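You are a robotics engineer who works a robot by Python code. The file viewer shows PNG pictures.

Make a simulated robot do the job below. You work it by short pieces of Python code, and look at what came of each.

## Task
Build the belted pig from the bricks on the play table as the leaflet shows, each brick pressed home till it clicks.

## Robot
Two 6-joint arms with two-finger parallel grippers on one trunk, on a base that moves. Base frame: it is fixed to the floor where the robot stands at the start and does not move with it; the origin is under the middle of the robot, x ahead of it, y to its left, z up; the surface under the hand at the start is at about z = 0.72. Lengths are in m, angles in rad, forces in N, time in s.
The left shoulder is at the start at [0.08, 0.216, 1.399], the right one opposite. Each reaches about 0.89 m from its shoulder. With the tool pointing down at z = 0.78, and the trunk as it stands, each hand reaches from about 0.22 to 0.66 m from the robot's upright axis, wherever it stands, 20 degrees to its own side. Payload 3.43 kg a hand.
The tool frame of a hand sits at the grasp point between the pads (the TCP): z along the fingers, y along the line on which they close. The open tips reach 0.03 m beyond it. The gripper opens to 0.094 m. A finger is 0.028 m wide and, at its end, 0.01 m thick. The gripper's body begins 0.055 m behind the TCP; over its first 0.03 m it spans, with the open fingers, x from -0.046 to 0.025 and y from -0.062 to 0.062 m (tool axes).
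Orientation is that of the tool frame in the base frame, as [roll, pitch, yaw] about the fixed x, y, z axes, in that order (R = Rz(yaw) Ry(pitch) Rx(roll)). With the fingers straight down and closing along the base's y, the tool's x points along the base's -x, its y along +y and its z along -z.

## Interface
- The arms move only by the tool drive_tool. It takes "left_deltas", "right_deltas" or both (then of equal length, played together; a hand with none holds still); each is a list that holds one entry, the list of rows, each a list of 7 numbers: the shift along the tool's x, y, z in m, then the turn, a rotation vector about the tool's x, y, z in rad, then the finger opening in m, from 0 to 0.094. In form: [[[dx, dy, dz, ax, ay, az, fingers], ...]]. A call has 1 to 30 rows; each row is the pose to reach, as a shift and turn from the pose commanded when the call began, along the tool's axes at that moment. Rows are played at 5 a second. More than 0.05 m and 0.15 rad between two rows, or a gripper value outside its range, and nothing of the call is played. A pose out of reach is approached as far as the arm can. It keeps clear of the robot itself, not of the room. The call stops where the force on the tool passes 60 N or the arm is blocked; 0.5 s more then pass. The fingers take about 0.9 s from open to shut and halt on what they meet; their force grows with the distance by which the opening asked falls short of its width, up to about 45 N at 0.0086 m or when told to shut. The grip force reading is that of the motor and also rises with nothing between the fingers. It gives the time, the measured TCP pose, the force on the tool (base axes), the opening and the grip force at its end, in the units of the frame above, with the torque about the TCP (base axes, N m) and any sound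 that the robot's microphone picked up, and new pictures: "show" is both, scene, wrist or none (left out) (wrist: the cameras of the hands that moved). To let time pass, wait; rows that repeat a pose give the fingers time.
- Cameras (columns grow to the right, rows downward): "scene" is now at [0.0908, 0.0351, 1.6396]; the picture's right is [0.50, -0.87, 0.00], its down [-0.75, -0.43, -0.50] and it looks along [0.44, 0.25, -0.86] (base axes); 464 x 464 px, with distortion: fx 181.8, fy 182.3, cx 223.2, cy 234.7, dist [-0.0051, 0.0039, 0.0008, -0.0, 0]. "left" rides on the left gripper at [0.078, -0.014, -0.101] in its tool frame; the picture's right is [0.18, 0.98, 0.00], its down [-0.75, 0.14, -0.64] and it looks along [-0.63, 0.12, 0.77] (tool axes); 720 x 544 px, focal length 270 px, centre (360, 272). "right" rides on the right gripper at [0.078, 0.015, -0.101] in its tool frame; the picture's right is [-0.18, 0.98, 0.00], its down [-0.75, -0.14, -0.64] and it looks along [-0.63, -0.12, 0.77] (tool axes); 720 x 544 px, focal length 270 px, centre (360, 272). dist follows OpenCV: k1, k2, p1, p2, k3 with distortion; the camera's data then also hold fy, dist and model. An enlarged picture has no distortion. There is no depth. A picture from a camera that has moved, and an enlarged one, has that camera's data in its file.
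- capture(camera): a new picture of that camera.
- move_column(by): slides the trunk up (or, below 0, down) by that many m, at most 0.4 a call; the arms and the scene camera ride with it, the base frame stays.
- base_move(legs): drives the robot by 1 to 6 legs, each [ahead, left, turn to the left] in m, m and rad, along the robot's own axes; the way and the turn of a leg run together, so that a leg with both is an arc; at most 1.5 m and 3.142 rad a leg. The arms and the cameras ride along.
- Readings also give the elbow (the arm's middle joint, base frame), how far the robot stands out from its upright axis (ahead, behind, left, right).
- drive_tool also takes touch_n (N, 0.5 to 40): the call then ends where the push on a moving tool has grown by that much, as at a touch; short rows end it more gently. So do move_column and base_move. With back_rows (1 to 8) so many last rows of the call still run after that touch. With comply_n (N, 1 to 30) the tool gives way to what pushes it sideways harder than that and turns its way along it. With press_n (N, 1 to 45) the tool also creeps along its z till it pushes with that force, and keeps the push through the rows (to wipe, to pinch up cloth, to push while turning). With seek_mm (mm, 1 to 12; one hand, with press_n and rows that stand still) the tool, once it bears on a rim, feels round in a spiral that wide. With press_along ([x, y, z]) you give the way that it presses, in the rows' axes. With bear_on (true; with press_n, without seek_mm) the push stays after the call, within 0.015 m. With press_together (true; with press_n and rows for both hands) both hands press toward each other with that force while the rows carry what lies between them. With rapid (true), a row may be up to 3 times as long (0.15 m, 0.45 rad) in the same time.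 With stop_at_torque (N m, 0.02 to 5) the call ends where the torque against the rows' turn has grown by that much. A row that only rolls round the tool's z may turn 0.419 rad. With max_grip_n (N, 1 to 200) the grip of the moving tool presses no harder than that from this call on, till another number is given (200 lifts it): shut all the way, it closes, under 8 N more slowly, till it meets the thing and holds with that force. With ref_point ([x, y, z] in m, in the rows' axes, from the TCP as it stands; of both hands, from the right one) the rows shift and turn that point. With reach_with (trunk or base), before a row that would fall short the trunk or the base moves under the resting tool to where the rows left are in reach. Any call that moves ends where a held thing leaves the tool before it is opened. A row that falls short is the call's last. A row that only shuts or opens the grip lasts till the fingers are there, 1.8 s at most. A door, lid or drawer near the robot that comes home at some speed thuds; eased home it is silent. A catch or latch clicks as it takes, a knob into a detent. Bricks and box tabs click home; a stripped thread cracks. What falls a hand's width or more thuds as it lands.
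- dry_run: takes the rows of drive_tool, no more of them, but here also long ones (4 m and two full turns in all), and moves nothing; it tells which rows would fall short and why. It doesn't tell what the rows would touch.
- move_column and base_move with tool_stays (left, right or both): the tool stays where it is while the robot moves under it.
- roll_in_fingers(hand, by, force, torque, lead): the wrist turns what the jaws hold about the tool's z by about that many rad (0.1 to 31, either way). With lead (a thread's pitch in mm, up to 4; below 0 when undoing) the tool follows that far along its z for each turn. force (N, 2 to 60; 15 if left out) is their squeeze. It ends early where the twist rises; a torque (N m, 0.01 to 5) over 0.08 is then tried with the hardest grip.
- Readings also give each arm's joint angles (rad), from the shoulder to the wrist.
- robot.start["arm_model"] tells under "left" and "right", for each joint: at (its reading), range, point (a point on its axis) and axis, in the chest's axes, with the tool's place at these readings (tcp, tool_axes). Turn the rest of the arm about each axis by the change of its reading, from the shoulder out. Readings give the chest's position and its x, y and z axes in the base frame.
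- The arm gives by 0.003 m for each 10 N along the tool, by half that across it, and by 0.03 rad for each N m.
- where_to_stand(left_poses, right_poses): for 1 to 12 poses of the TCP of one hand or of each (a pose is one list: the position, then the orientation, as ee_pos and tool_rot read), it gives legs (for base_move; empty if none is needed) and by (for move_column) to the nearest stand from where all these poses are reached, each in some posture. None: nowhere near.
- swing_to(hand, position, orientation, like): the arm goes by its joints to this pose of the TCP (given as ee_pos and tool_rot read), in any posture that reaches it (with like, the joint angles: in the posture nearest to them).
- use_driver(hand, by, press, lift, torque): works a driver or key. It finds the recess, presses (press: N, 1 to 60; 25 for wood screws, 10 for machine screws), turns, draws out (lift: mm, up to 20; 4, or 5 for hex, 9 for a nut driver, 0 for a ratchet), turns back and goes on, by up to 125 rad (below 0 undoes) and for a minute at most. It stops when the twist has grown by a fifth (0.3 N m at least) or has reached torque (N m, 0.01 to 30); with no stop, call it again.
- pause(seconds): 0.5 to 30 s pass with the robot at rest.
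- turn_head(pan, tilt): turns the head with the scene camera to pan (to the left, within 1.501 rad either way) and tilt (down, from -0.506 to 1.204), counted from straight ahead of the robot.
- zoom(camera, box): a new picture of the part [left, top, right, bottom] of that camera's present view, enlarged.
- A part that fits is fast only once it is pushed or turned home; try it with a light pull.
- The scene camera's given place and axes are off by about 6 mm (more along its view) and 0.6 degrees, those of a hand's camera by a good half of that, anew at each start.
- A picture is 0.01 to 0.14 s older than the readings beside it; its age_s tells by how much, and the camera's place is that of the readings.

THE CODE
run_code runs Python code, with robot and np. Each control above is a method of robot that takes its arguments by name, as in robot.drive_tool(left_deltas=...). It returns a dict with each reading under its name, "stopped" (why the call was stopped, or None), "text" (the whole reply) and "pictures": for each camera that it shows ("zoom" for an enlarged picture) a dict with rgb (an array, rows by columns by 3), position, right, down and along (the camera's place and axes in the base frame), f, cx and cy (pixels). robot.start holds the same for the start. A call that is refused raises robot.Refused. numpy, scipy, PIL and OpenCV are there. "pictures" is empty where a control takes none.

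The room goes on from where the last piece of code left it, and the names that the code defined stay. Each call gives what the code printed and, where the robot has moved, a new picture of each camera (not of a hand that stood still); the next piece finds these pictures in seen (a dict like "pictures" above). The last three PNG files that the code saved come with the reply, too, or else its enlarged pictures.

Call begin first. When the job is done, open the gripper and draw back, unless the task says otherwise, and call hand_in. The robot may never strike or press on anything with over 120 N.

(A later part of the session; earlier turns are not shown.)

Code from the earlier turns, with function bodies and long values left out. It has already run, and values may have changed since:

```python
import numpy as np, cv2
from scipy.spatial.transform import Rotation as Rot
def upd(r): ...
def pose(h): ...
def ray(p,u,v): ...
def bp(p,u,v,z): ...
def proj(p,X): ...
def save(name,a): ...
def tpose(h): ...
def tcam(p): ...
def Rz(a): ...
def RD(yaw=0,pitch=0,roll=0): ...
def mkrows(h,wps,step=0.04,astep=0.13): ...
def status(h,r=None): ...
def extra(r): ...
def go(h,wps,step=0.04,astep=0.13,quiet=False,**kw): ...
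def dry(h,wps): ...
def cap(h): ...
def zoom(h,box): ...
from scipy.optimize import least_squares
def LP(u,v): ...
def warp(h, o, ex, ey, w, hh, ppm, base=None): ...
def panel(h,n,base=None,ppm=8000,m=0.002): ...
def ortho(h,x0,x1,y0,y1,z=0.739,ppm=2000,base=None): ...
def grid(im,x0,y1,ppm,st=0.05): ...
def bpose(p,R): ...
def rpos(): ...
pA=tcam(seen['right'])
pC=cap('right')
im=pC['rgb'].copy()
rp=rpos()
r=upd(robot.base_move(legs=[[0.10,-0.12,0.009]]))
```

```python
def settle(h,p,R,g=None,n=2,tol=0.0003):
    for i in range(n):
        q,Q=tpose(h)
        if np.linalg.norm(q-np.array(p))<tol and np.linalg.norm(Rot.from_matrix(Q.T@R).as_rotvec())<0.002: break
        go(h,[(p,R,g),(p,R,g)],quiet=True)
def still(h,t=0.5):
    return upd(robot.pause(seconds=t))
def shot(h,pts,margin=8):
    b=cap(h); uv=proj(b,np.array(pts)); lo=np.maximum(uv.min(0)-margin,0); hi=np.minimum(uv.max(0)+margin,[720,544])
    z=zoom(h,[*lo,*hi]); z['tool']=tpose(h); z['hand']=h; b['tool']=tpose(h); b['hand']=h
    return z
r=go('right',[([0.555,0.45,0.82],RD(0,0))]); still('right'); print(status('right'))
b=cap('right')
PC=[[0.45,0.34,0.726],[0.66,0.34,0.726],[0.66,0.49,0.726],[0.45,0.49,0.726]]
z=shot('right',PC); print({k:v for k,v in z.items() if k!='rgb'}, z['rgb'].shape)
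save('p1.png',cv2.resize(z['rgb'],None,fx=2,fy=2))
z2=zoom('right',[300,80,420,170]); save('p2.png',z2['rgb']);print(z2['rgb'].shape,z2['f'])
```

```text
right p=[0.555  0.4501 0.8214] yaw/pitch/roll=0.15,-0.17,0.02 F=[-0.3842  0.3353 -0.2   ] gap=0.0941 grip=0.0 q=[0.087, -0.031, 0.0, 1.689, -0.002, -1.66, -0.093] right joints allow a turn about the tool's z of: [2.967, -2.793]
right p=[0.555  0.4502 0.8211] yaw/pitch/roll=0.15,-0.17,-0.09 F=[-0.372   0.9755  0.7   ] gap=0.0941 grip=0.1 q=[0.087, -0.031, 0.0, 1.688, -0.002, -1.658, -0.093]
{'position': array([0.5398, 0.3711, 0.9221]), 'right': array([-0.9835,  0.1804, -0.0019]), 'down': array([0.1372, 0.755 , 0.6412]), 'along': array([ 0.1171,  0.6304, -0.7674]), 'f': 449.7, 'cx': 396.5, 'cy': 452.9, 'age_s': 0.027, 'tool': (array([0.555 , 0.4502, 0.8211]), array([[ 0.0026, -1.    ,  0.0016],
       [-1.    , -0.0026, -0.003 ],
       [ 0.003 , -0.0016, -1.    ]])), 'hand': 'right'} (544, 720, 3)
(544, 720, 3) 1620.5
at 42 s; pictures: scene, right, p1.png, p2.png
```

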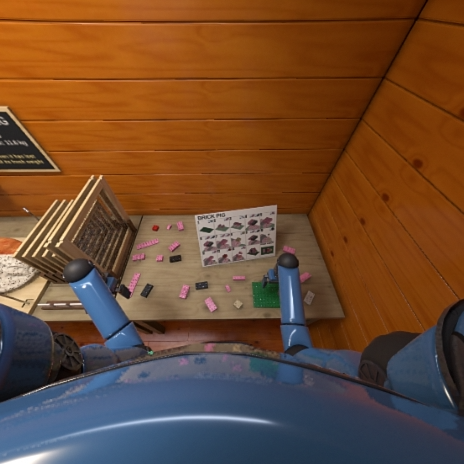

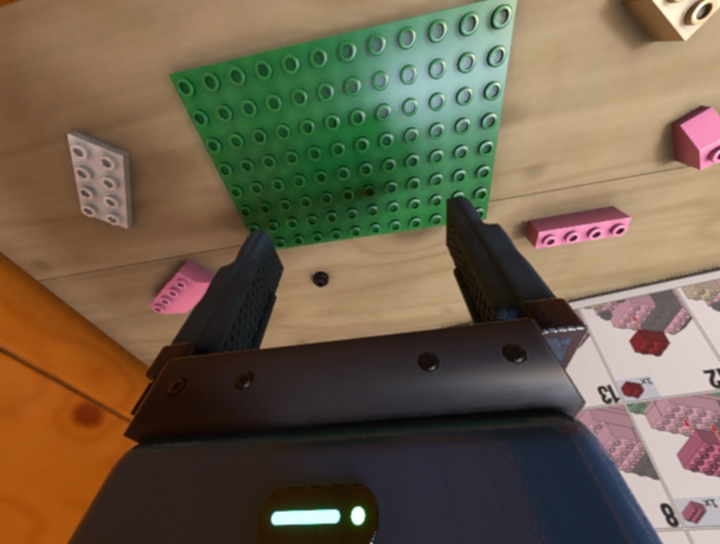

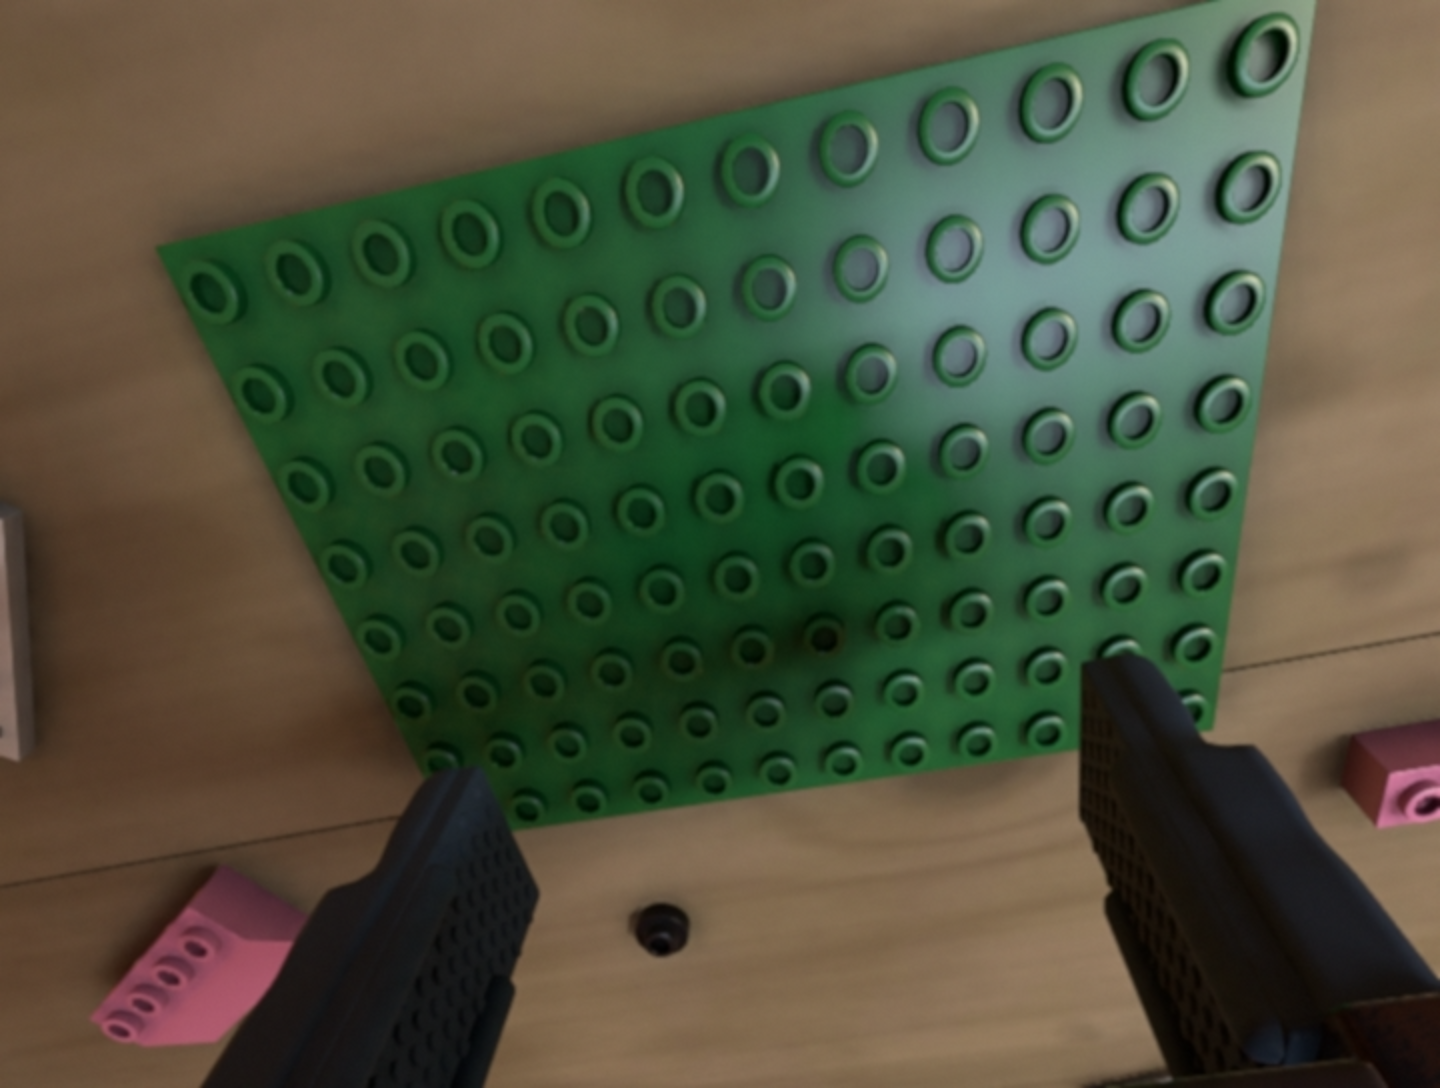

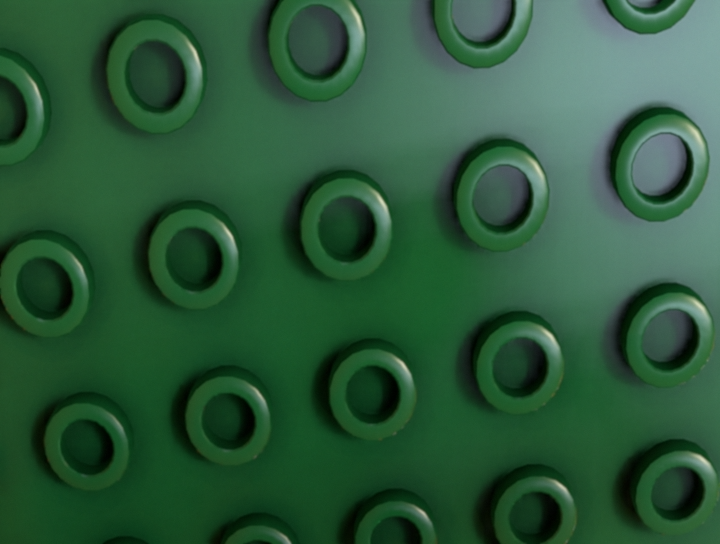

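```python
CS={'right':[]}
c0=np.array([0.555,0.415])
views=[(0,0,0,0.82,0.02),(0,0,0,0.78,0.01),(0,15,0,0.83,0.0),(45,0,0,0.81,0.02),(90,0,0,0.81,0.03),(90,0,0,0.86,0.04),(0,-12,0,0.85,0.01),(-45,0,0,0.81,0.02),(-90,0,0,0.81,0.03),(-90,0,12,0.84,0.03),(-140,0,0,0.82,0.02),(-60,0,-12,0.82,0.02)]
for yaw,pit,rol,zz,off in views:
    f=Rz(yaw)@np.array([0,1,0]); p=[*(c0+off*f[:2]),zz]
    go('right',[(p,RD(yaw,pit,rol))],quiet=True); still('right',0.8)
    z=shot('right',[[0.46,0.35,0.726],[0.65,0.35,0.726],[0.65,0.48,0.726],[0.46,0.48,0.726]]); CS['right'].append(z)
    print(status('right'),z['f'])
go('right',[([0.555,0.42,0.86],RD(0))])
save('p1.png',np.vstack([np.hstack([cv2.resize(CS['right'][i*4+j]['rgb'],None,fx=.5,fy=.5) for j in range(4)]) for i in range(3)]))
```

```text
right joints allow a turn about the tool's z of: [2.967, -2.793]
right p=[0.5548 0.4334 0.818 ] yaw/pitch/roll=0.15,-0.17,-0.09 F=[ 0.6889  0.9085 -0.5   ] gap=0.0941 grip=0.0 q=[0.093, -0.075, 0.0, 1.73, -0.002, -1.655, -0.096] 544.4
right joints allow a turn about the tool's z of: [2.967, -2.793]
right p=[0.5561 0.4253 0.7821] yaw/pitch/roll=-0.31,0.46,-0.21 F=[-0.122   0.1585 -0.5   ] gap=0.0941 grip=0.2 q=[0.098, -0.089, 0.0, 1.625, 0.0, -1.529, -0.093] 450.9
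right joints allow a turn about the tool's z of: [3.142, -2.793]
right p=[0.5533 0.4167 0.8278] yaw/pitch/roll=-0.31,14.67,0.38 F=[-0.3963 -0.3049  0.    ] gap=0.0941 grip=0.1 q=[0.119, -0.264, 0.0, 1.908, 0.037, -1.389, -0.119] 500.3
right joints allow a turn about the tool's z of: [3.84, -2.094]
right p=[0.5419 0.4277 0.8116] yaw/pitch/roll=45.47,0.17,-0.26 F=[0.695  0.4086 0.8   ] gap=0.0941 grip=0.1 q=[0.054, -0.096, 0.0, 1.723, 0.0, -1.623, -0.848] 506.5
right joints allow a turn about the tool's z of: [4.538, -1.396]
right p=[0.525  0.4163 0.81  ] yaw/pitch/roll=89.53,-0.23,0.32 F=[-0.4024  0.1951  0.2   ] gap=0.0941 grip=0.1 q=[0.003, -0.124, 0.0, 1.751, -0.002, -1.632, -1.567] 523.6
right joints allow a turn about the tool's z of: [4.538, -1.396]
right p=[0.5148 0.4135 0.8608] yaw/pitch/roll=90.10,0.40,-0.32 F=[0.1951 0.4024 1.2   ] gap=0.0941 grip=0.1 q=[-0.026, -0.133, 0.0, 1.916, 0.007, -1.782, -1.546] 613.5
right joints allow a turn about the tool's z of: [2.967, -2.793]
right p=[0.5542 0.4259 0.8494] yaw/pitch/roll=0.32,-12.20,-0.21 F=[-0.3232  0.256   0.6   ] gap=0.0941 grip=0.0 q=[0.082, 0.021, 0.0, 1.703, -0.023, -1.937, -0.094] 692.7
right joints allow a turn about the tool's z of: [2.269, -3.665]
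right p=[0.5696 0.4269 0.8104] yaw/pitch/roll=-45.23,-0.11,0.03 F=[-0.5365 -0.2866  0.2   ] gap=0.0941 grip=0.1 q=[0.141, -0.082, 0.0, 1.709, 0.0, -1.627, 0.648] 494.7
right joints allow a turn about the tool's z of: [1.571, -4.363]
right p=[0.5858 0.4169 0.8085] yaw/pitch/roll=-90.05,-0.29,0.09 F=[ 0.1037 -0.2987 -0.8   ] gap=0.0941 grip=0.0 q=[0.195, -0.11, 0.0, 1.73, 0.003, -1.621, 1.375] 523.3
right joints allow a turn about the tool's z of: [1.571, -4.363]
right p=[0.5842 0.4147 0.8389] yaw/pitch/roll=-90.10,0.23,11.84 F=[-0.061   0.0793  0.3   ] gap=0.0941 grip=0.1 q=[0.22, -0.229, 0.0, 1.92, 0.042, -1.491, 1.351] 538.2
right joints allow a turn about the tool's z of: [0.698, -5.236]
right p=[0.5665 0.3987 0.8211] yaw/pitch/roll=-139.66,-0.17,0.32 F=[-1.1463  0.5059  0.1   ] gap=0.0941 grip=0.1 q=[0.145, -0.169, 0.0, 1.827, -0.003, -1.653, 2.292] 527.6
right joints allow a turn about the tool's z of: [1.92, -3.84]
right p=[0.5738 0.4257 0.8201] yaw/pitch/roll=-60.19,0.11,-12.01 F=[ 0.2805 -0.0366 -0.2   ] gap=0.0941 grip=0.1 q=[0.079, 0.007, 0.0, 1.628, -0.124, -1.808, 0.953] 517.9
right p=[0.5565 0.4188 0.8582] yaw/pitch/roll=-0.14,-0.06,0.26 F=[ 0.2316  0.6829 -0.2   ] gap=0.0941 grip=0.1 q=[0.103, -0.108, 0.0, 1.887, 0.005, -1.78, -0.099] right joints allow a turn about the tool's z of: [2.967, -2.793]
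at 73 s; pictures: scene, right, p1.png
```

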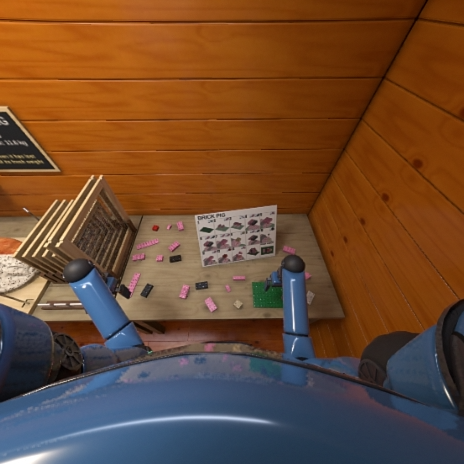

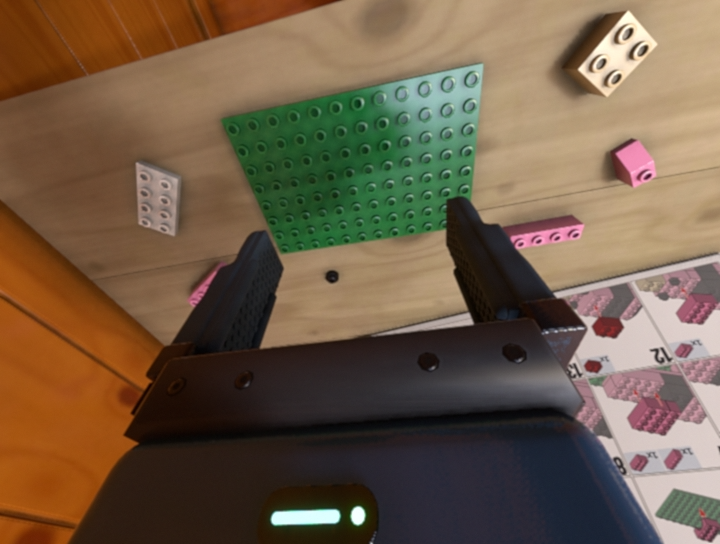

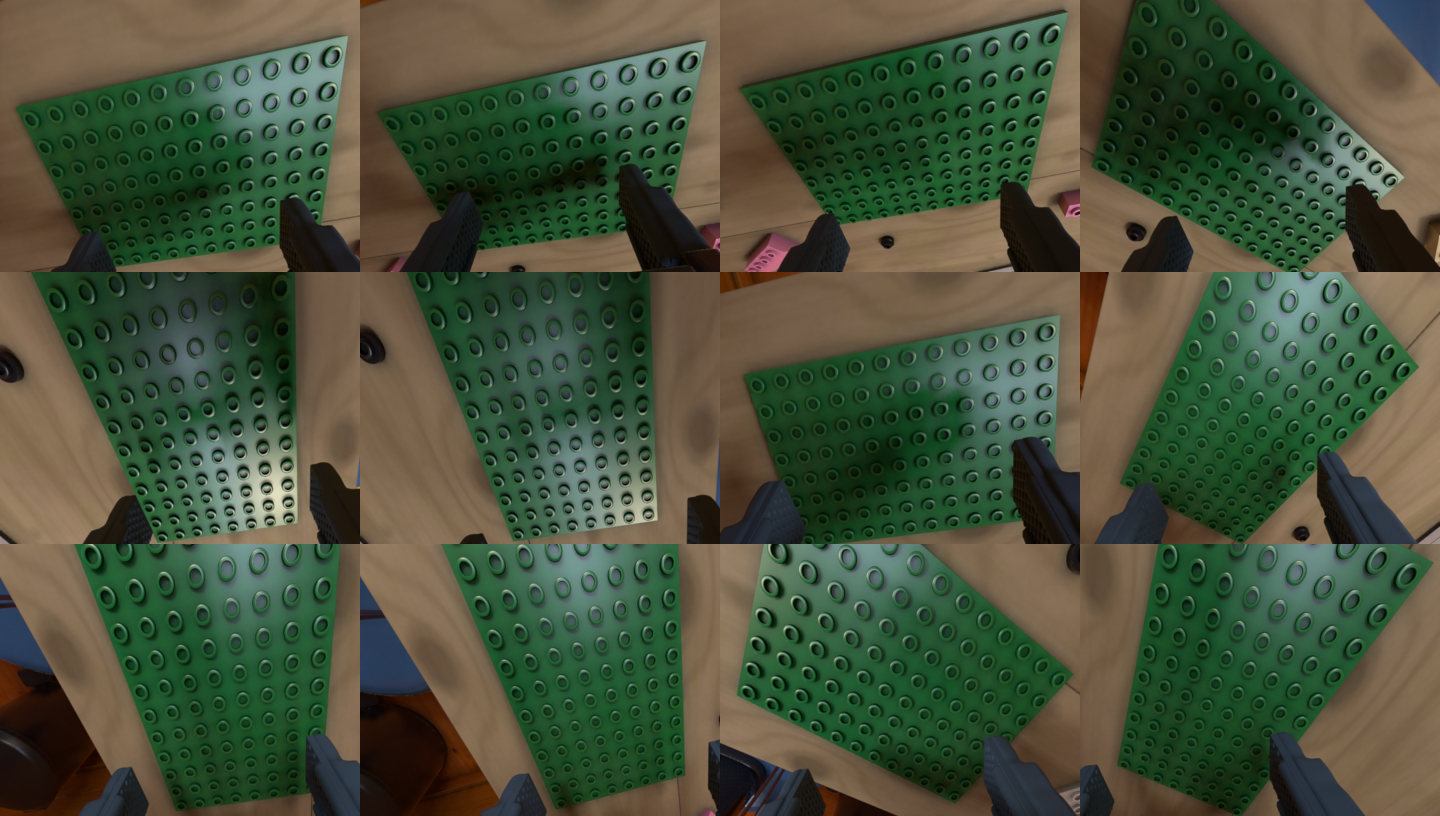

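```python
from scipy.ndimage import map_coordinates, gaussian_filter
PIT=0.016; HB=0.0192; HP=0.0064; HS=0.004; RI=0.0028; RO=0.0047; CL=0.0001
def seg(a,b,n1,n2,ds=0.0015,kind=0):
    a=np.array(a,float);b=np.array(b,float);L=np.linalg.norm(b-a);n=max(2,int(L/ds))
    t=(np.arange(n)+.5)/n; P=a+np.outer(t,b-a)
    return np.hstack([P,np.tile((b-a)/L,(n,1)),np.tile(n1,(n,1)),np.tile(n2,(n,1)),np.full((n,1),kind)])
def ring(c,r,n=16,kind=1):
    a=np.arange(n)*2*np.pi/n; P=np.array(c)+r*np.c_[np.cos(a),np.sin(a),0*a]
    return np.hstack([P,np.c_[-np.sin(a),np.cos(a),0*a],np.tile([0,0,1],(n,1)),np.tile([0,0,1],(n,1)),np.full((n,1),kind)])
def prism(prof,w,bottom=True):
    # convex profile in (x,z), counter-clockwise, extruded along y by +-w
    E=[];n=len(prof);N=[]
    for i in range(n):
        a=np.array(prof[i]);b=np.array(prof[(i+1)%n]);d=(b-a)/np.linalg.norm(b-a);N.append([d[1],0,-d[0]])
    for i in range(n):
        a=prof[i];b=prof[(i+1)%n]
        if bottom or not(a[1]==0 and b[1]==0):
            for s in(-1,1): E.append(seg([a[0],s*w,a[1]],[b[0],s*w,b[1]],N[i],[0,s,0],kind=3 if (a[1]==0 and b[1]==0) else 0))
        if bottom or a[1]!=0: E.append(seg([a[0],-w,a[1]],[a[0],w,a[1]],N[i],N[i-1],kind=3 if a[1]==0 else 0))
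    return E
def mbrick(nx,ny,H,bottom=True,slope=False,hs=None,outer=True):
    hs=hs or HS; a=nx*PIT/2-CL; w=ny*PIT/2-CL
    prof=[(-a,0),(a,0),(a,H),(-a,H)] if not slope else [(-a,0),(a,0),(a,LIP),(0,H),(-a,H)]
    E=prism(prof,w,bottom)
    for i in range(nx if not slope else 1):
        for j in range(ny):
            c=[(i-(nx-1)/2)*PIT,(j-(ny-1)/2)*PIT,H+hs]; E.append(ring(c,RI,12,1))
            if outer: E.append(ring(c,RO,16,2))
    return np.vstack(E)
LIP=0.006
def Tm(p,R=None):
    T=np.eye(4);T[:3,3]=p
    if R is not None:T[:3,:3]=R
    return T
def prep(im,sig=1.0):
    key=('J',sig)
    if key not in im:
        a=np.sqrt(im['rgb'].astype(np.float32)+6)*16
        gx=np.stack([gaussian_filter(a[...,c],sig,order=(0,1)) for c in range(3)],-1); gy=np.stack([gaussian_filter(a[...,c],sig,order=(1,0)) for c in range(3)],-1)
        im[key]=((gx*gx).sum(-1)*sig**2,(gx*gy).sum(-1)*sig**2,(gy*gy).sum(-1)*sig**2)
    return im[key]
def gmag(im,uv,n,sig):
    J=prep(im,sig); c=[uv[...,1]-0.5,uv[...,0]-0.5]
    a,b,d=[map_coordinates(j,c,order=1,mode='constant') for j in J]
    return np.sqrt(np.maximum(a*n[...,0]**2+2*b*n[...,0]*n[...,1]+d*n[...,1]**2,0))
def hitbox(o,P,T,lo,hi):
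    Ti=np.linalg.inv(T); o=Ti[:3,:3]@o+Ti[:3,3]; P=P@Ti[:3,:3].T+Ti[:3,3]; d=P-o; d[np.abs(d)<1e-9]=1e-9
    t1=(np.array(lo)-o)/d;t2=(np.array(hi)-o)/d
    tn=np.minimum(t1,t2).max(1);tf=np.maximum(t1,t2).min(1)
    return (tn<tf)&(tn<0.997)&(tf>0)
def fingerboxes(im):
    T=Tm(*im['tool']);g=im.get('gap',0.094)/2;B=[]
    for s in(-1,1):
        for th,z0,z1 in((0.012,0.0,0.031),(0.024,-0.06,0.008)):
            y=sorted([s*(g-0.0005),s*(g+th)]);B.append((T,[-0.015,y[0],z0],[0.015,y[1],z1]))
    B.append((T,[-0.046,-0.07,-0.09],[0.027,0.07,-0.05]))
    return B
def visible(im,M,T,occ=()):
    P=M[:,:3]@T[:3,:3].T+T[:3,3];o=np.array(im['position']);v=o-P;v/=np.linalg.norm(v,axis=1)[:,None]
    ok=np.maximum(((M[:,6:9]@T[:3,:3].T)*v).sum(1),((M[:,9:12]@T[:3,:3].T)*v).sum(1))>0.03
    uv=proj(im,P);H,W=im['rgb'].shape[:2]
    ok&=(uv[:,0]>4)&(uv[:,0]<W-4)&(uv[:,1]>4)&(uv[:,1]<H-4)
    for B in list(occ)+(fingerboxes(im) if 'tool' in im else []): ok&=~hitbox(o,P,*B)
    return ok
def pn(im,M,T):
    P=M[:,:3]@T[:3,:3].T+T[:3,3];D=M[:,3:6]@T[:3,:3].T
    uv=proj(im,P);t=proj(im,P+1e-4*D)-uv;t/=np.linalg.norm(t,axis=1)[:,None]+1e-12
    return uv,np.c_[-t[:,1],t[:,0]]
def pxmm(im,T): return im['f']/((T[:3,3]-im['position'])@im['along'])/1000
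def mv(T,x):
    U=T.copy();U[:3,3]=T[:3,3]+np.array(x[:3]);U[:3,:3]=Rot.from_rotvec(x[3:6]).as_matrix()@T[:3,:3];return U
def score(ims,Ms,T,smm):
    s=0;n=0
    for im,M in zip(ims,Ms):
        if len(M)==0: continue
        uv,nn=pn(im,M,T);g=gmag(im,uv,nn,im['sg'][smm]);s+=np.tanh(g/8).sum();n+=len(g)
    return s/max(n,1)
def coarse(ims,M,T,dxy=0.005,dyaw=3,occ=(),st=0.001,sy=2.0,sub=400):
    Ms=[]
    for im in ims:
        m=M[visible(im,M,T,occ)];Ms.append(m[::max(1,len(m)//sub)]);im.setdefault('sg',{})[0.4]=round(max(1,0.4*pxmm(im,T)),1)
    best=(-1,None)
    for a in np.radians(np.arange(-dyaw,dyaw+1e-6,sy)) if dyaw else [0]:
        for x in np.arange(-dxy,dxy+1e-9,st):
            for y in np.arange(-dxy,dxy+1e-9,st):
                U=mv(T,[x,y,0,0,0,a]);s=score(ims,Ms,U,0.4)
                if s>best[0]:best=(s,U)
    return best[1],best[0]
def match(im,M,T,rng,occ=()):
    m=M[visible(im,M,T,occ)];uv,n=pn(im,m,T);k=pxmm(im,T);R=max(rng*k,1.5)
    s=np.linspace(-R,R,21);g=gmag(im,uv[:,None]+s[None,:,None]*n[:,None],np.repeat(n[:,None],21,1),1.0 if k<6 else 1.5)
    gw=g*np.exp(-0.5*(s/R)**2);i=gw[:,1:-1].argmax(1)+1;ar=np.arange(len(i))
    for _ in range(3):
        i=np.clip(i+(g[ar,i+1]>g[ar,i])*1-((g[ar,i-1]>g[ar,i])&(g[ar,i-1]>g[ar,i+1]))*1,1,19)
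    a,b,c=g[ar,i-1],g[ar,i],g[ar,i+1];ok=(b>=a)&(b>=c)&(b>1.5)
    d=s[i]+(s[1]-s[0])*np.clip(0.5*(a-c)/np.minimum(a-2*b+c,-1e-6),-1,1)
    w=np.tanh(b/8)*np.choose(m[:,12].astype(int),[1.3,1,0.6,0.6])
    return m[ok],(uv+d[:,None]*n)[ok],n[ok],w[ok]/k
def refine(ims,M,T,free=(0,1,5),occ=(),rngs=(1.2,0.8,0.6,0.5,0.5),prior=None):
    free=list(free);T0=T.copy()
    for rng in rngs:
        D=[match(im,M,T,rng,occ) for im in ims]
        def res(x):
            y=np.zeros(6);y[free]=x;U=mv(T,y*[1e-3,1e-3,1e-3,1e-2,1e-2,1e-2])
            r=[((proj(im,m[:,:3]@U[:3,:3].T+U[:3,3])-q)*n).sum(1)*w for im,(m,q,n,w) in zip(ims,D)]
            return np.concatenate(r)
        o=least_squares(res,np.zeros(len(free)),loss='soft_l1',f_scale=0.08)
        y=np.zeros(6);y[free]=o.x;T=mv(T,y*[1e-3,1e-3,1e-3,1e-2,1e-2,1e-2])
    return T,dict(n=len(o.fun),rms=float(np.sqrt(np.mean(o.fun**2))),D=D)
def draw(im,items,sc=2,occ=()):
    a=cv2.resize(im['rgb'],None,fx=sc,fy=sc,interpolation=cv2.INTER_CUBIC)
    for it in items:
        M,T=it[:2];col=it[2] if len(it)>2 else (0,255,255)
        m=M[visible(im,M,T,occ)]
        for u,v in pn(im,m,T)[0]*sc-0.5: cv2.circle(a,(int(u*16),int(v*16)),16,col,-1,cv2.LINE_AA,4)
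    return a
def desc(T):
    e=Rot.from_matrix(T[:3,:3]).as_euler('xyz',degrees=True); return 'mm %s rpy %s'%(np.round(T[:3,3]*1000,2),np.round(e,2))
MPL=mbrick(12,8,HP,bottom=False)
im=CS['right'][0]
a,b_=bp(im,32,213,.7264),bp(im,696,73,.7264); print(a,b_,np.linalg.norm(a-b_))
ya=np.arctan2(*(a-b_)[[1,0]]); T0=Tm([*((a+b_)/2+0.064*np.array([-np.sin(ya),np.cos(ya),0]))[:2],0.72],Rz(np.degrees(ya)))
FIT=[]
for im in CS['right']:
    T,s=coarse([im],MPL,T0,dxy=0.007,dyaw=0)
    T,inf=refine([im],MPL,T,free=range(6),rngs=(1.5,1.2,1,.8,.6,.5,.5)); FIT.append((T,inf)); print(round(s,3),desc(T),inf['n'],round(inf['rms'],3))
save('p1.png',draw(CS['right'][1],[(MPL,FIT[1][0])]))
```

```text
[0.6538 0.3639 0.7264] [0.4592 0.3668 0.7264] 0.19464148610163948
0.799 mm [557.83 429.06 722.3 ] rpy [ 0.21 -1.22 -0.73] 1678 0.171
0.794 mm [557.59 429.05 721.79] rpy [ 0.37 -0.54 -0.71] 1600 0.176
0.78 mm [556.31 427.4  722.39] rpy [ 0.63 -0.12 -0.84] 1600 0.187
0.805 mm [554.82 429.13 721.26] rpy [-0.05  0.22 -0.73] 1666 0.171
0.85 mm [553.09 427.07 721.6 ] rpy [-0.46 -0.01 -0.67] 1557 0.149
0.857 mm [552.5  427.38 721.97] rpy [-0.15 -1.43 -0.76] 1555 0.181
0.795 mm [556.95 428.31 722.79] rpy [ 0.04  0.04 -0.74] 2196 0.126
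0.796 mm [557.81 425.53 720.66] rpy [ 2.01  0.38 -0.66] 1548 0.196
0.759 mm [556.31 424.04 723.65] rpy [ 0.3   1.29 -0.7 ] 1494 0.17
0.777 mm [557.47 424.28 722.85] rpy [ 0.3   1.66 -0.59] 1733 0.193
0.803 mm [555.01 423.74 722.29] rpy [ 0.19 -0.24 -0.64] 2250 0.137
0.755 mm [557.29 426.54 723.5 ] rpy [ 0.32 -0.08 -0.63] 2129 0.144
at 73 s; pictures: p1.png
```

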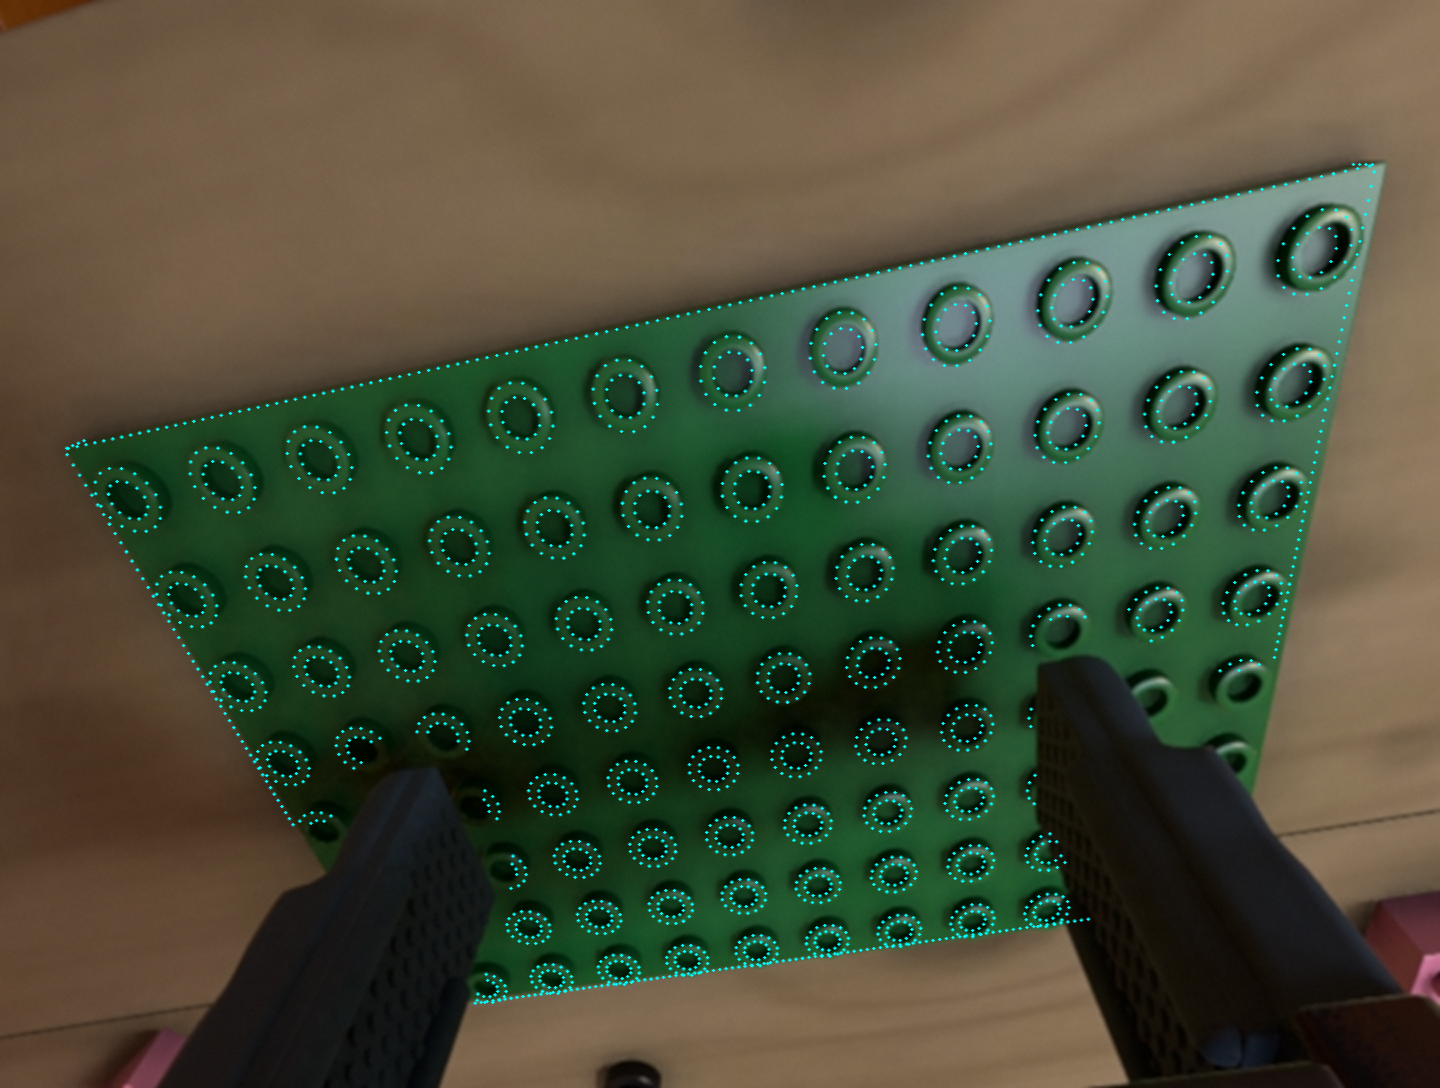

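```python
MO=mbrick(12,8,HP,bottom=True); MO=MO[(MO[:,12]==0)|(MO[:,12]==3)]
def silh(im,M,T):
    P=M[:,:3]@T[:3,:3].T+T[:3,3];v=np.array(im['position'])-P
    return M[(((M[:,6:9]@T[:3,:3].T)*v).sum(1)>0)!=(((M[:,9:12]@T[:3,:3].T)*v).sum(1)>0)]
def chroma(im):
    a=im['rgb'].astype(np.float32); q={k:v for k,v in im.items() if not isinstance(k,tuple)}
    c=np.clip(128+(a[...,1]-a[...,0])*3,0,255); q['rgb']=np.repeat(c[...,None],3,2); return q
FO=[]
for im,(T,_) in zip(CS['right'],FIT):
    ic=chroma(im)
    T,inf=refine([ic],silh(im,MO,T),T,free=range(6),rngs=(3,3,2,1.5,1,.8,.6)); FO.append((T,inf)); print(desc(T),inf['n'],round(inf['rms'],3))
save('p1.png',draw(CS['right'][1],[(MPL,FO[1][0])]))
```

```text
mm [557.42 429.03 723.99] rpy [-0.01  0.37 -0.57] 347 0.092
mm [557.35 429.35 722.53] rpy [-0.21  0.42 -0.54] 302 0.138
mm [556.25 429.39 724.37] rpy [-0.66  0.28 -0.51] 317 0.198
mm [554.81 429.1  724.49] rpy [-0.17  0.24 -0.69] 223 0.097
mm [553.03 427.37 723.93] rpy [-0.64  0.49 -0.47] 264 0.109
mm [552.44 427.41 723.04] rpy [-0.73  0.55 -0.66] 297 0.105
mm [556.95 428.19 723.06] rpy [ 0.03  0.39 -0.65] 302 0.097
mm [557.81 425.67 722.57] rpy [-0.01  0.11 -0.66] 310 0.097
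mm [556.73 424.1  723.82] rpy [ 0.15 -0.01 -0.62] 253 0.096
mm [558.1  424.26 722.81] rpy [ 0.24  0.   -0.66] 308 0.102
mm [555.03 423.79 722.32] rpy [ 0.15 -0.1  -0.65] 322 0.084
mm [557.21 426.53 723.65] rpy [ 0.19  0.04 -0.62] 280 0.119
at 73 s; pictures: p1.png
```

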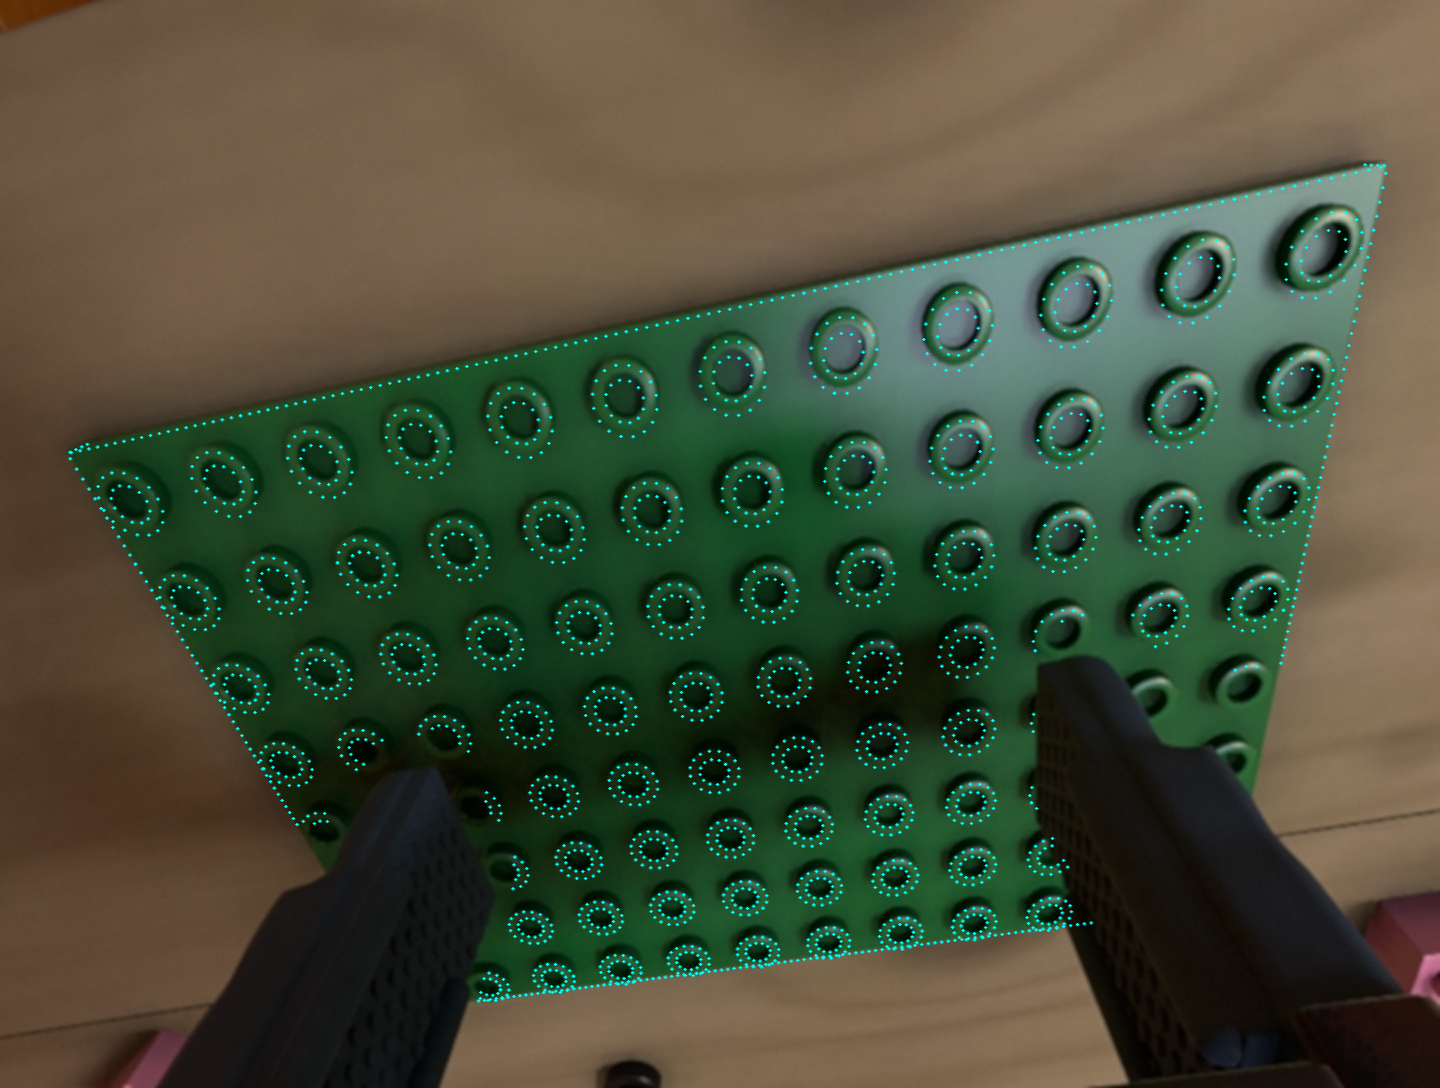

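```python
CAL={'right':np.zeros(6),'left':np.zeros(6)}
def corr(im,c):
    q=dict(im); Rc=np.array([im['right'],im['down'],im['along']]).T
    U,_,Vt=np.linalg.svd(Rc); Rc=U@Vt
    q['position']=im['position']+Rc@(c[:3]*1e-3); R2=Rc@Rot.from_rotvec(c[3:6]*1e-3).as_matrix()
    q['right'],q['down'],q['along']=R2.T; return q
def geo(m,g):
    # g: dH(bottom), dClear, dHS, dRI, dRO (mm)
    P=m[:,:3].copy();k=m[:,12]
    P[k==3,2]-=g[0]*1e-3
    e=(k==0)|(k==3); P[e,0]*=1-g[1]/96; P[e,1]*=1-g[1]/64
    s=(k==1)|(k==2);P[s,2]+=g[2]*1e-3
    rad=np.c_[m[:,4],-m[:,3],0*k]
    P[k==1]+=rad[k==1]*g[3]*1e-3;P[k==2]+=rad[k==2]*g[4]*1e-3
    o=m.copy();o[:,:3]=P;return o
def bundle(IM,x,iters,usestud=True):
    N=len(IM); ICH=[chroma(i) for i in IM]
    for i in IM: prep(i,1.0)
    for i in ICH: prep(i,1.0)
    MS=MPL[(MPL[:,12]==1)|(MPL[:,12]==2)]
    def parts(x):
        T=Tm(x[6:9]*1e-3,Rz(x[9])); return x[:6],T,x[10:15],x[15:].reshape(N,6)
    for rng in iters:
        c,T,g,e=parts(x);D=[]
        for im,ic,ei in zip(IM,ICH,e):
            ds=[match(corr(ic,c+ei),geo(silh(im,MO,T),g),T,rng)]
            ds[0]=(ds[0][0],ds[0][1],ds[0][2],ds[0][3]*2)
            if usestud: ds.append(match(corr(im,c+ei),geo(MS,g),T,min(rng,0.7)))
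            D.append([np.concatenate(a) for a in zip(*ds)])
        g0=g.copy()
        def res(x):
            c,T,g,e=parts(x);r=[]
            for im,ei,(m,q,n,w) in zip(IM,e,D):
                P=geo(m,g-g0)[:,:3]@T[:3,:3].T+T[:3,3]; r.append(((proj(corr(im,c+ei),P)-q)*n).sum(1)*w)
            return np.concatenate(r)
        for it in range(3):
            r0=res(x);J=np.array([(res(x+np.eye(len(x))[k]*1e-3)-r0)/1e-3 for k in range(len(x))]).T
            W=1/np.sqrt(1+(r0/0.1)**2)/0.5**2
            pw=np.r_[np.ones(3)/5,np.ones(3)/10,np.zeros(4),np.ones(5)/3,np.tile([1/.2]*3+[1/1.]*3,N)]**2
            x=x-np.linalg.solve(J.T@(J*W[:,None])+np.diag(pw),J.T@(W*r0)+pw*x)
        print(rng,'cal',x[:6],'plate',x[6:10],'geo',x[10:15],'rms',np.sqrt(np.mean(r0**2)))
    return x
def handeye(IM,TS):
    def res(x):
        T=Tm(x[6:9]*1e-3,Rz(x[9]));r=[];C=np.array([[sx*.096,sy*.064,HP] for sx in(-1,1) for sy in(-1,1)])
        for im,Ti in zip(IM,TS):
            r.append((proj(corr(im,x[:6]),C@T[:3,:3].T+T[:3,3])-proj(im,C@Ti[:3,:3].T+Ti[:3,3])).ravel()/pxmm(im,T))
        return np.r_[np.concatenate(r),x[:6]*0.02]
    T=TS[0];o=least_squares(res,np.r_[np.zeros(6),T[:3,3]*1e3,0],loss='soft_l1',f_scale=.3);print(o.x,np.std(o.fun));return o.x
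x=handeye(CS['right'],[f[0] for f in FO])
x=np.r_[x,0,0,-0.8,0,0,np.zeros(72)]
x=bundle(CS['right'],x,(1.5,1),False)
x=bundle(CS['right'],x,(1,.7,.6,.5))
print(x[15:].reshape(-1,6)); XR=x
```

```text
[  2.4559  -0.6158  -2.2201   2.8376  -4.2258  -3.4245 554.8344 426.2099 724.6364  -0.6613] 0.8442790089731662
1.5 cal [ 2.1002 -2.461  -0.5688  1.0346 -2.6248 -4.552 ] plate [555.1353 426.116  722.5265  -0.5206] geo [-1.176   0.1274  0.      0.      0.    ] rms 0.2523017212556259
1 cal [ 2.06   -2.7083 -0.3107  0.8518 -2.5782 -4.1613] plate [555.1185 426.1437 722.2452  -0.5387] geo [-0.347   0.1581  0.      0.      0.    ] rms 0.2579521998166294
1 cal [ 2.1578 -2.6775 -0.053   1.3986 -4.0427 -1.8736] plate [555.1115 426.1359 722.1432  -0.6972] geo [-0.4346  0.2016 -0.1622  0.0913 -0.0814] rms 0.15030700496400137
0.7 cal [ 2.128  -2.6538  0.0547  1.7459 -4.084  -1.4689] plate [555.1167 426.1413 721.9904  -0.7176] geo [-0.5315  0.1735 -0.1141  0.1088 -0.1016] rms 0.14601726501835263
0.6 cal [ 2.1295 -2.6411  0.0673  1.8212 -4.1522 -1.2972] plate [555.1147 426.146  721.9495  -0.7279] geo [-0.5205  0.16   -0.083   0.1111 -0.1052] rms 0.13531546733505675
0.5 cal [ 2.1317 -2.6524  0.0696  1.7883 -4.2017 -1.2078] plate [555.1149 426.1442 721.9337  -0.7342] geo [-0.4976  0.1576 -0.0726  0.1103 -0.105 ] rms 0.1295760171676195
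[[ 0.2991 -0.5378  0.0664  1.2716  0.3724  0.8284]
 [ 0.2345  0.1176 -1.034   0.1162 -0.1861  0.3894]
 [-0.4482 -0.4213  0.5689  0.7423 -0.8262 -0.1406]
 [ 0.0012 -0.5826  0.8131  0.6965  0.2731  0.4605]
 [-0.202  -0.1199  0.4344  1.3612 -1.9963 -0.6699]
 [-0.1057  0.0401 -0.396   1.5801 -0.4546 -2.5813]
 [ 0.2468  0.2064  0.2322 -1.0913  0.4189  0.4791]
 [ 0.2524  0.6807 -0.5061 -1.6701  1.9673  0.6016]
 [ 0.2679  0.0476  0.6614 -0.9334  0.5634  1.1107]
 [-0.0865 -0.2517 -0.2356  0.4164 -0.1256  0.055 ]
 [-0.072   0.7188 -0.6592 -1.7954  0.3305  0.354 ]
 [-0.3841  0.0978  0.0545 -0.6762 -0.3787 -0.8989]]
at 73 s; pictures: none, as the robot has not moved
```

```python
CAL['right']=XR[:6].copy()
TP=Tm(XR[6:9]*1e-3,Rz(XR[9]))
e=XR[15:].reshape(-1,6)
save('p1.png',draw(corr(CS['right'][1],XR[:6]+e[1]),[(geo(mbrick(12,8,HP),XR[10:15]),TP)]))
r=go('right',[([0.555,0.385,0.79],RD(0,20))]); still('right')
z=shot('right',[[0.535,0.365,0.722],[0.585,0.365,0.722],[0.585,0.39,0.73],[0.535,0.39,0.73]],margin=4)
zc=corr(z,CAL['right'])
save('p2.png',draw(zc,[(geo(mbrick(12,8,HP),XR[10:15]),TP)]))
```

```text
right p=[0.5555 0.3866 0.7926] yaw/pitch/roll=0.09,19.71,0.03 F=[0.4146 0.4451 0.3   ] gap=0.0941 grip=0.0 q=[0.148, -0.379, 0.0, 1.866, 0.056, -1.148, -0.162] right joints allow a turn about the tool's z of: [3.142, -2.793]
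at 75 s; pictures: scene, right, p1.png, p2.png
```

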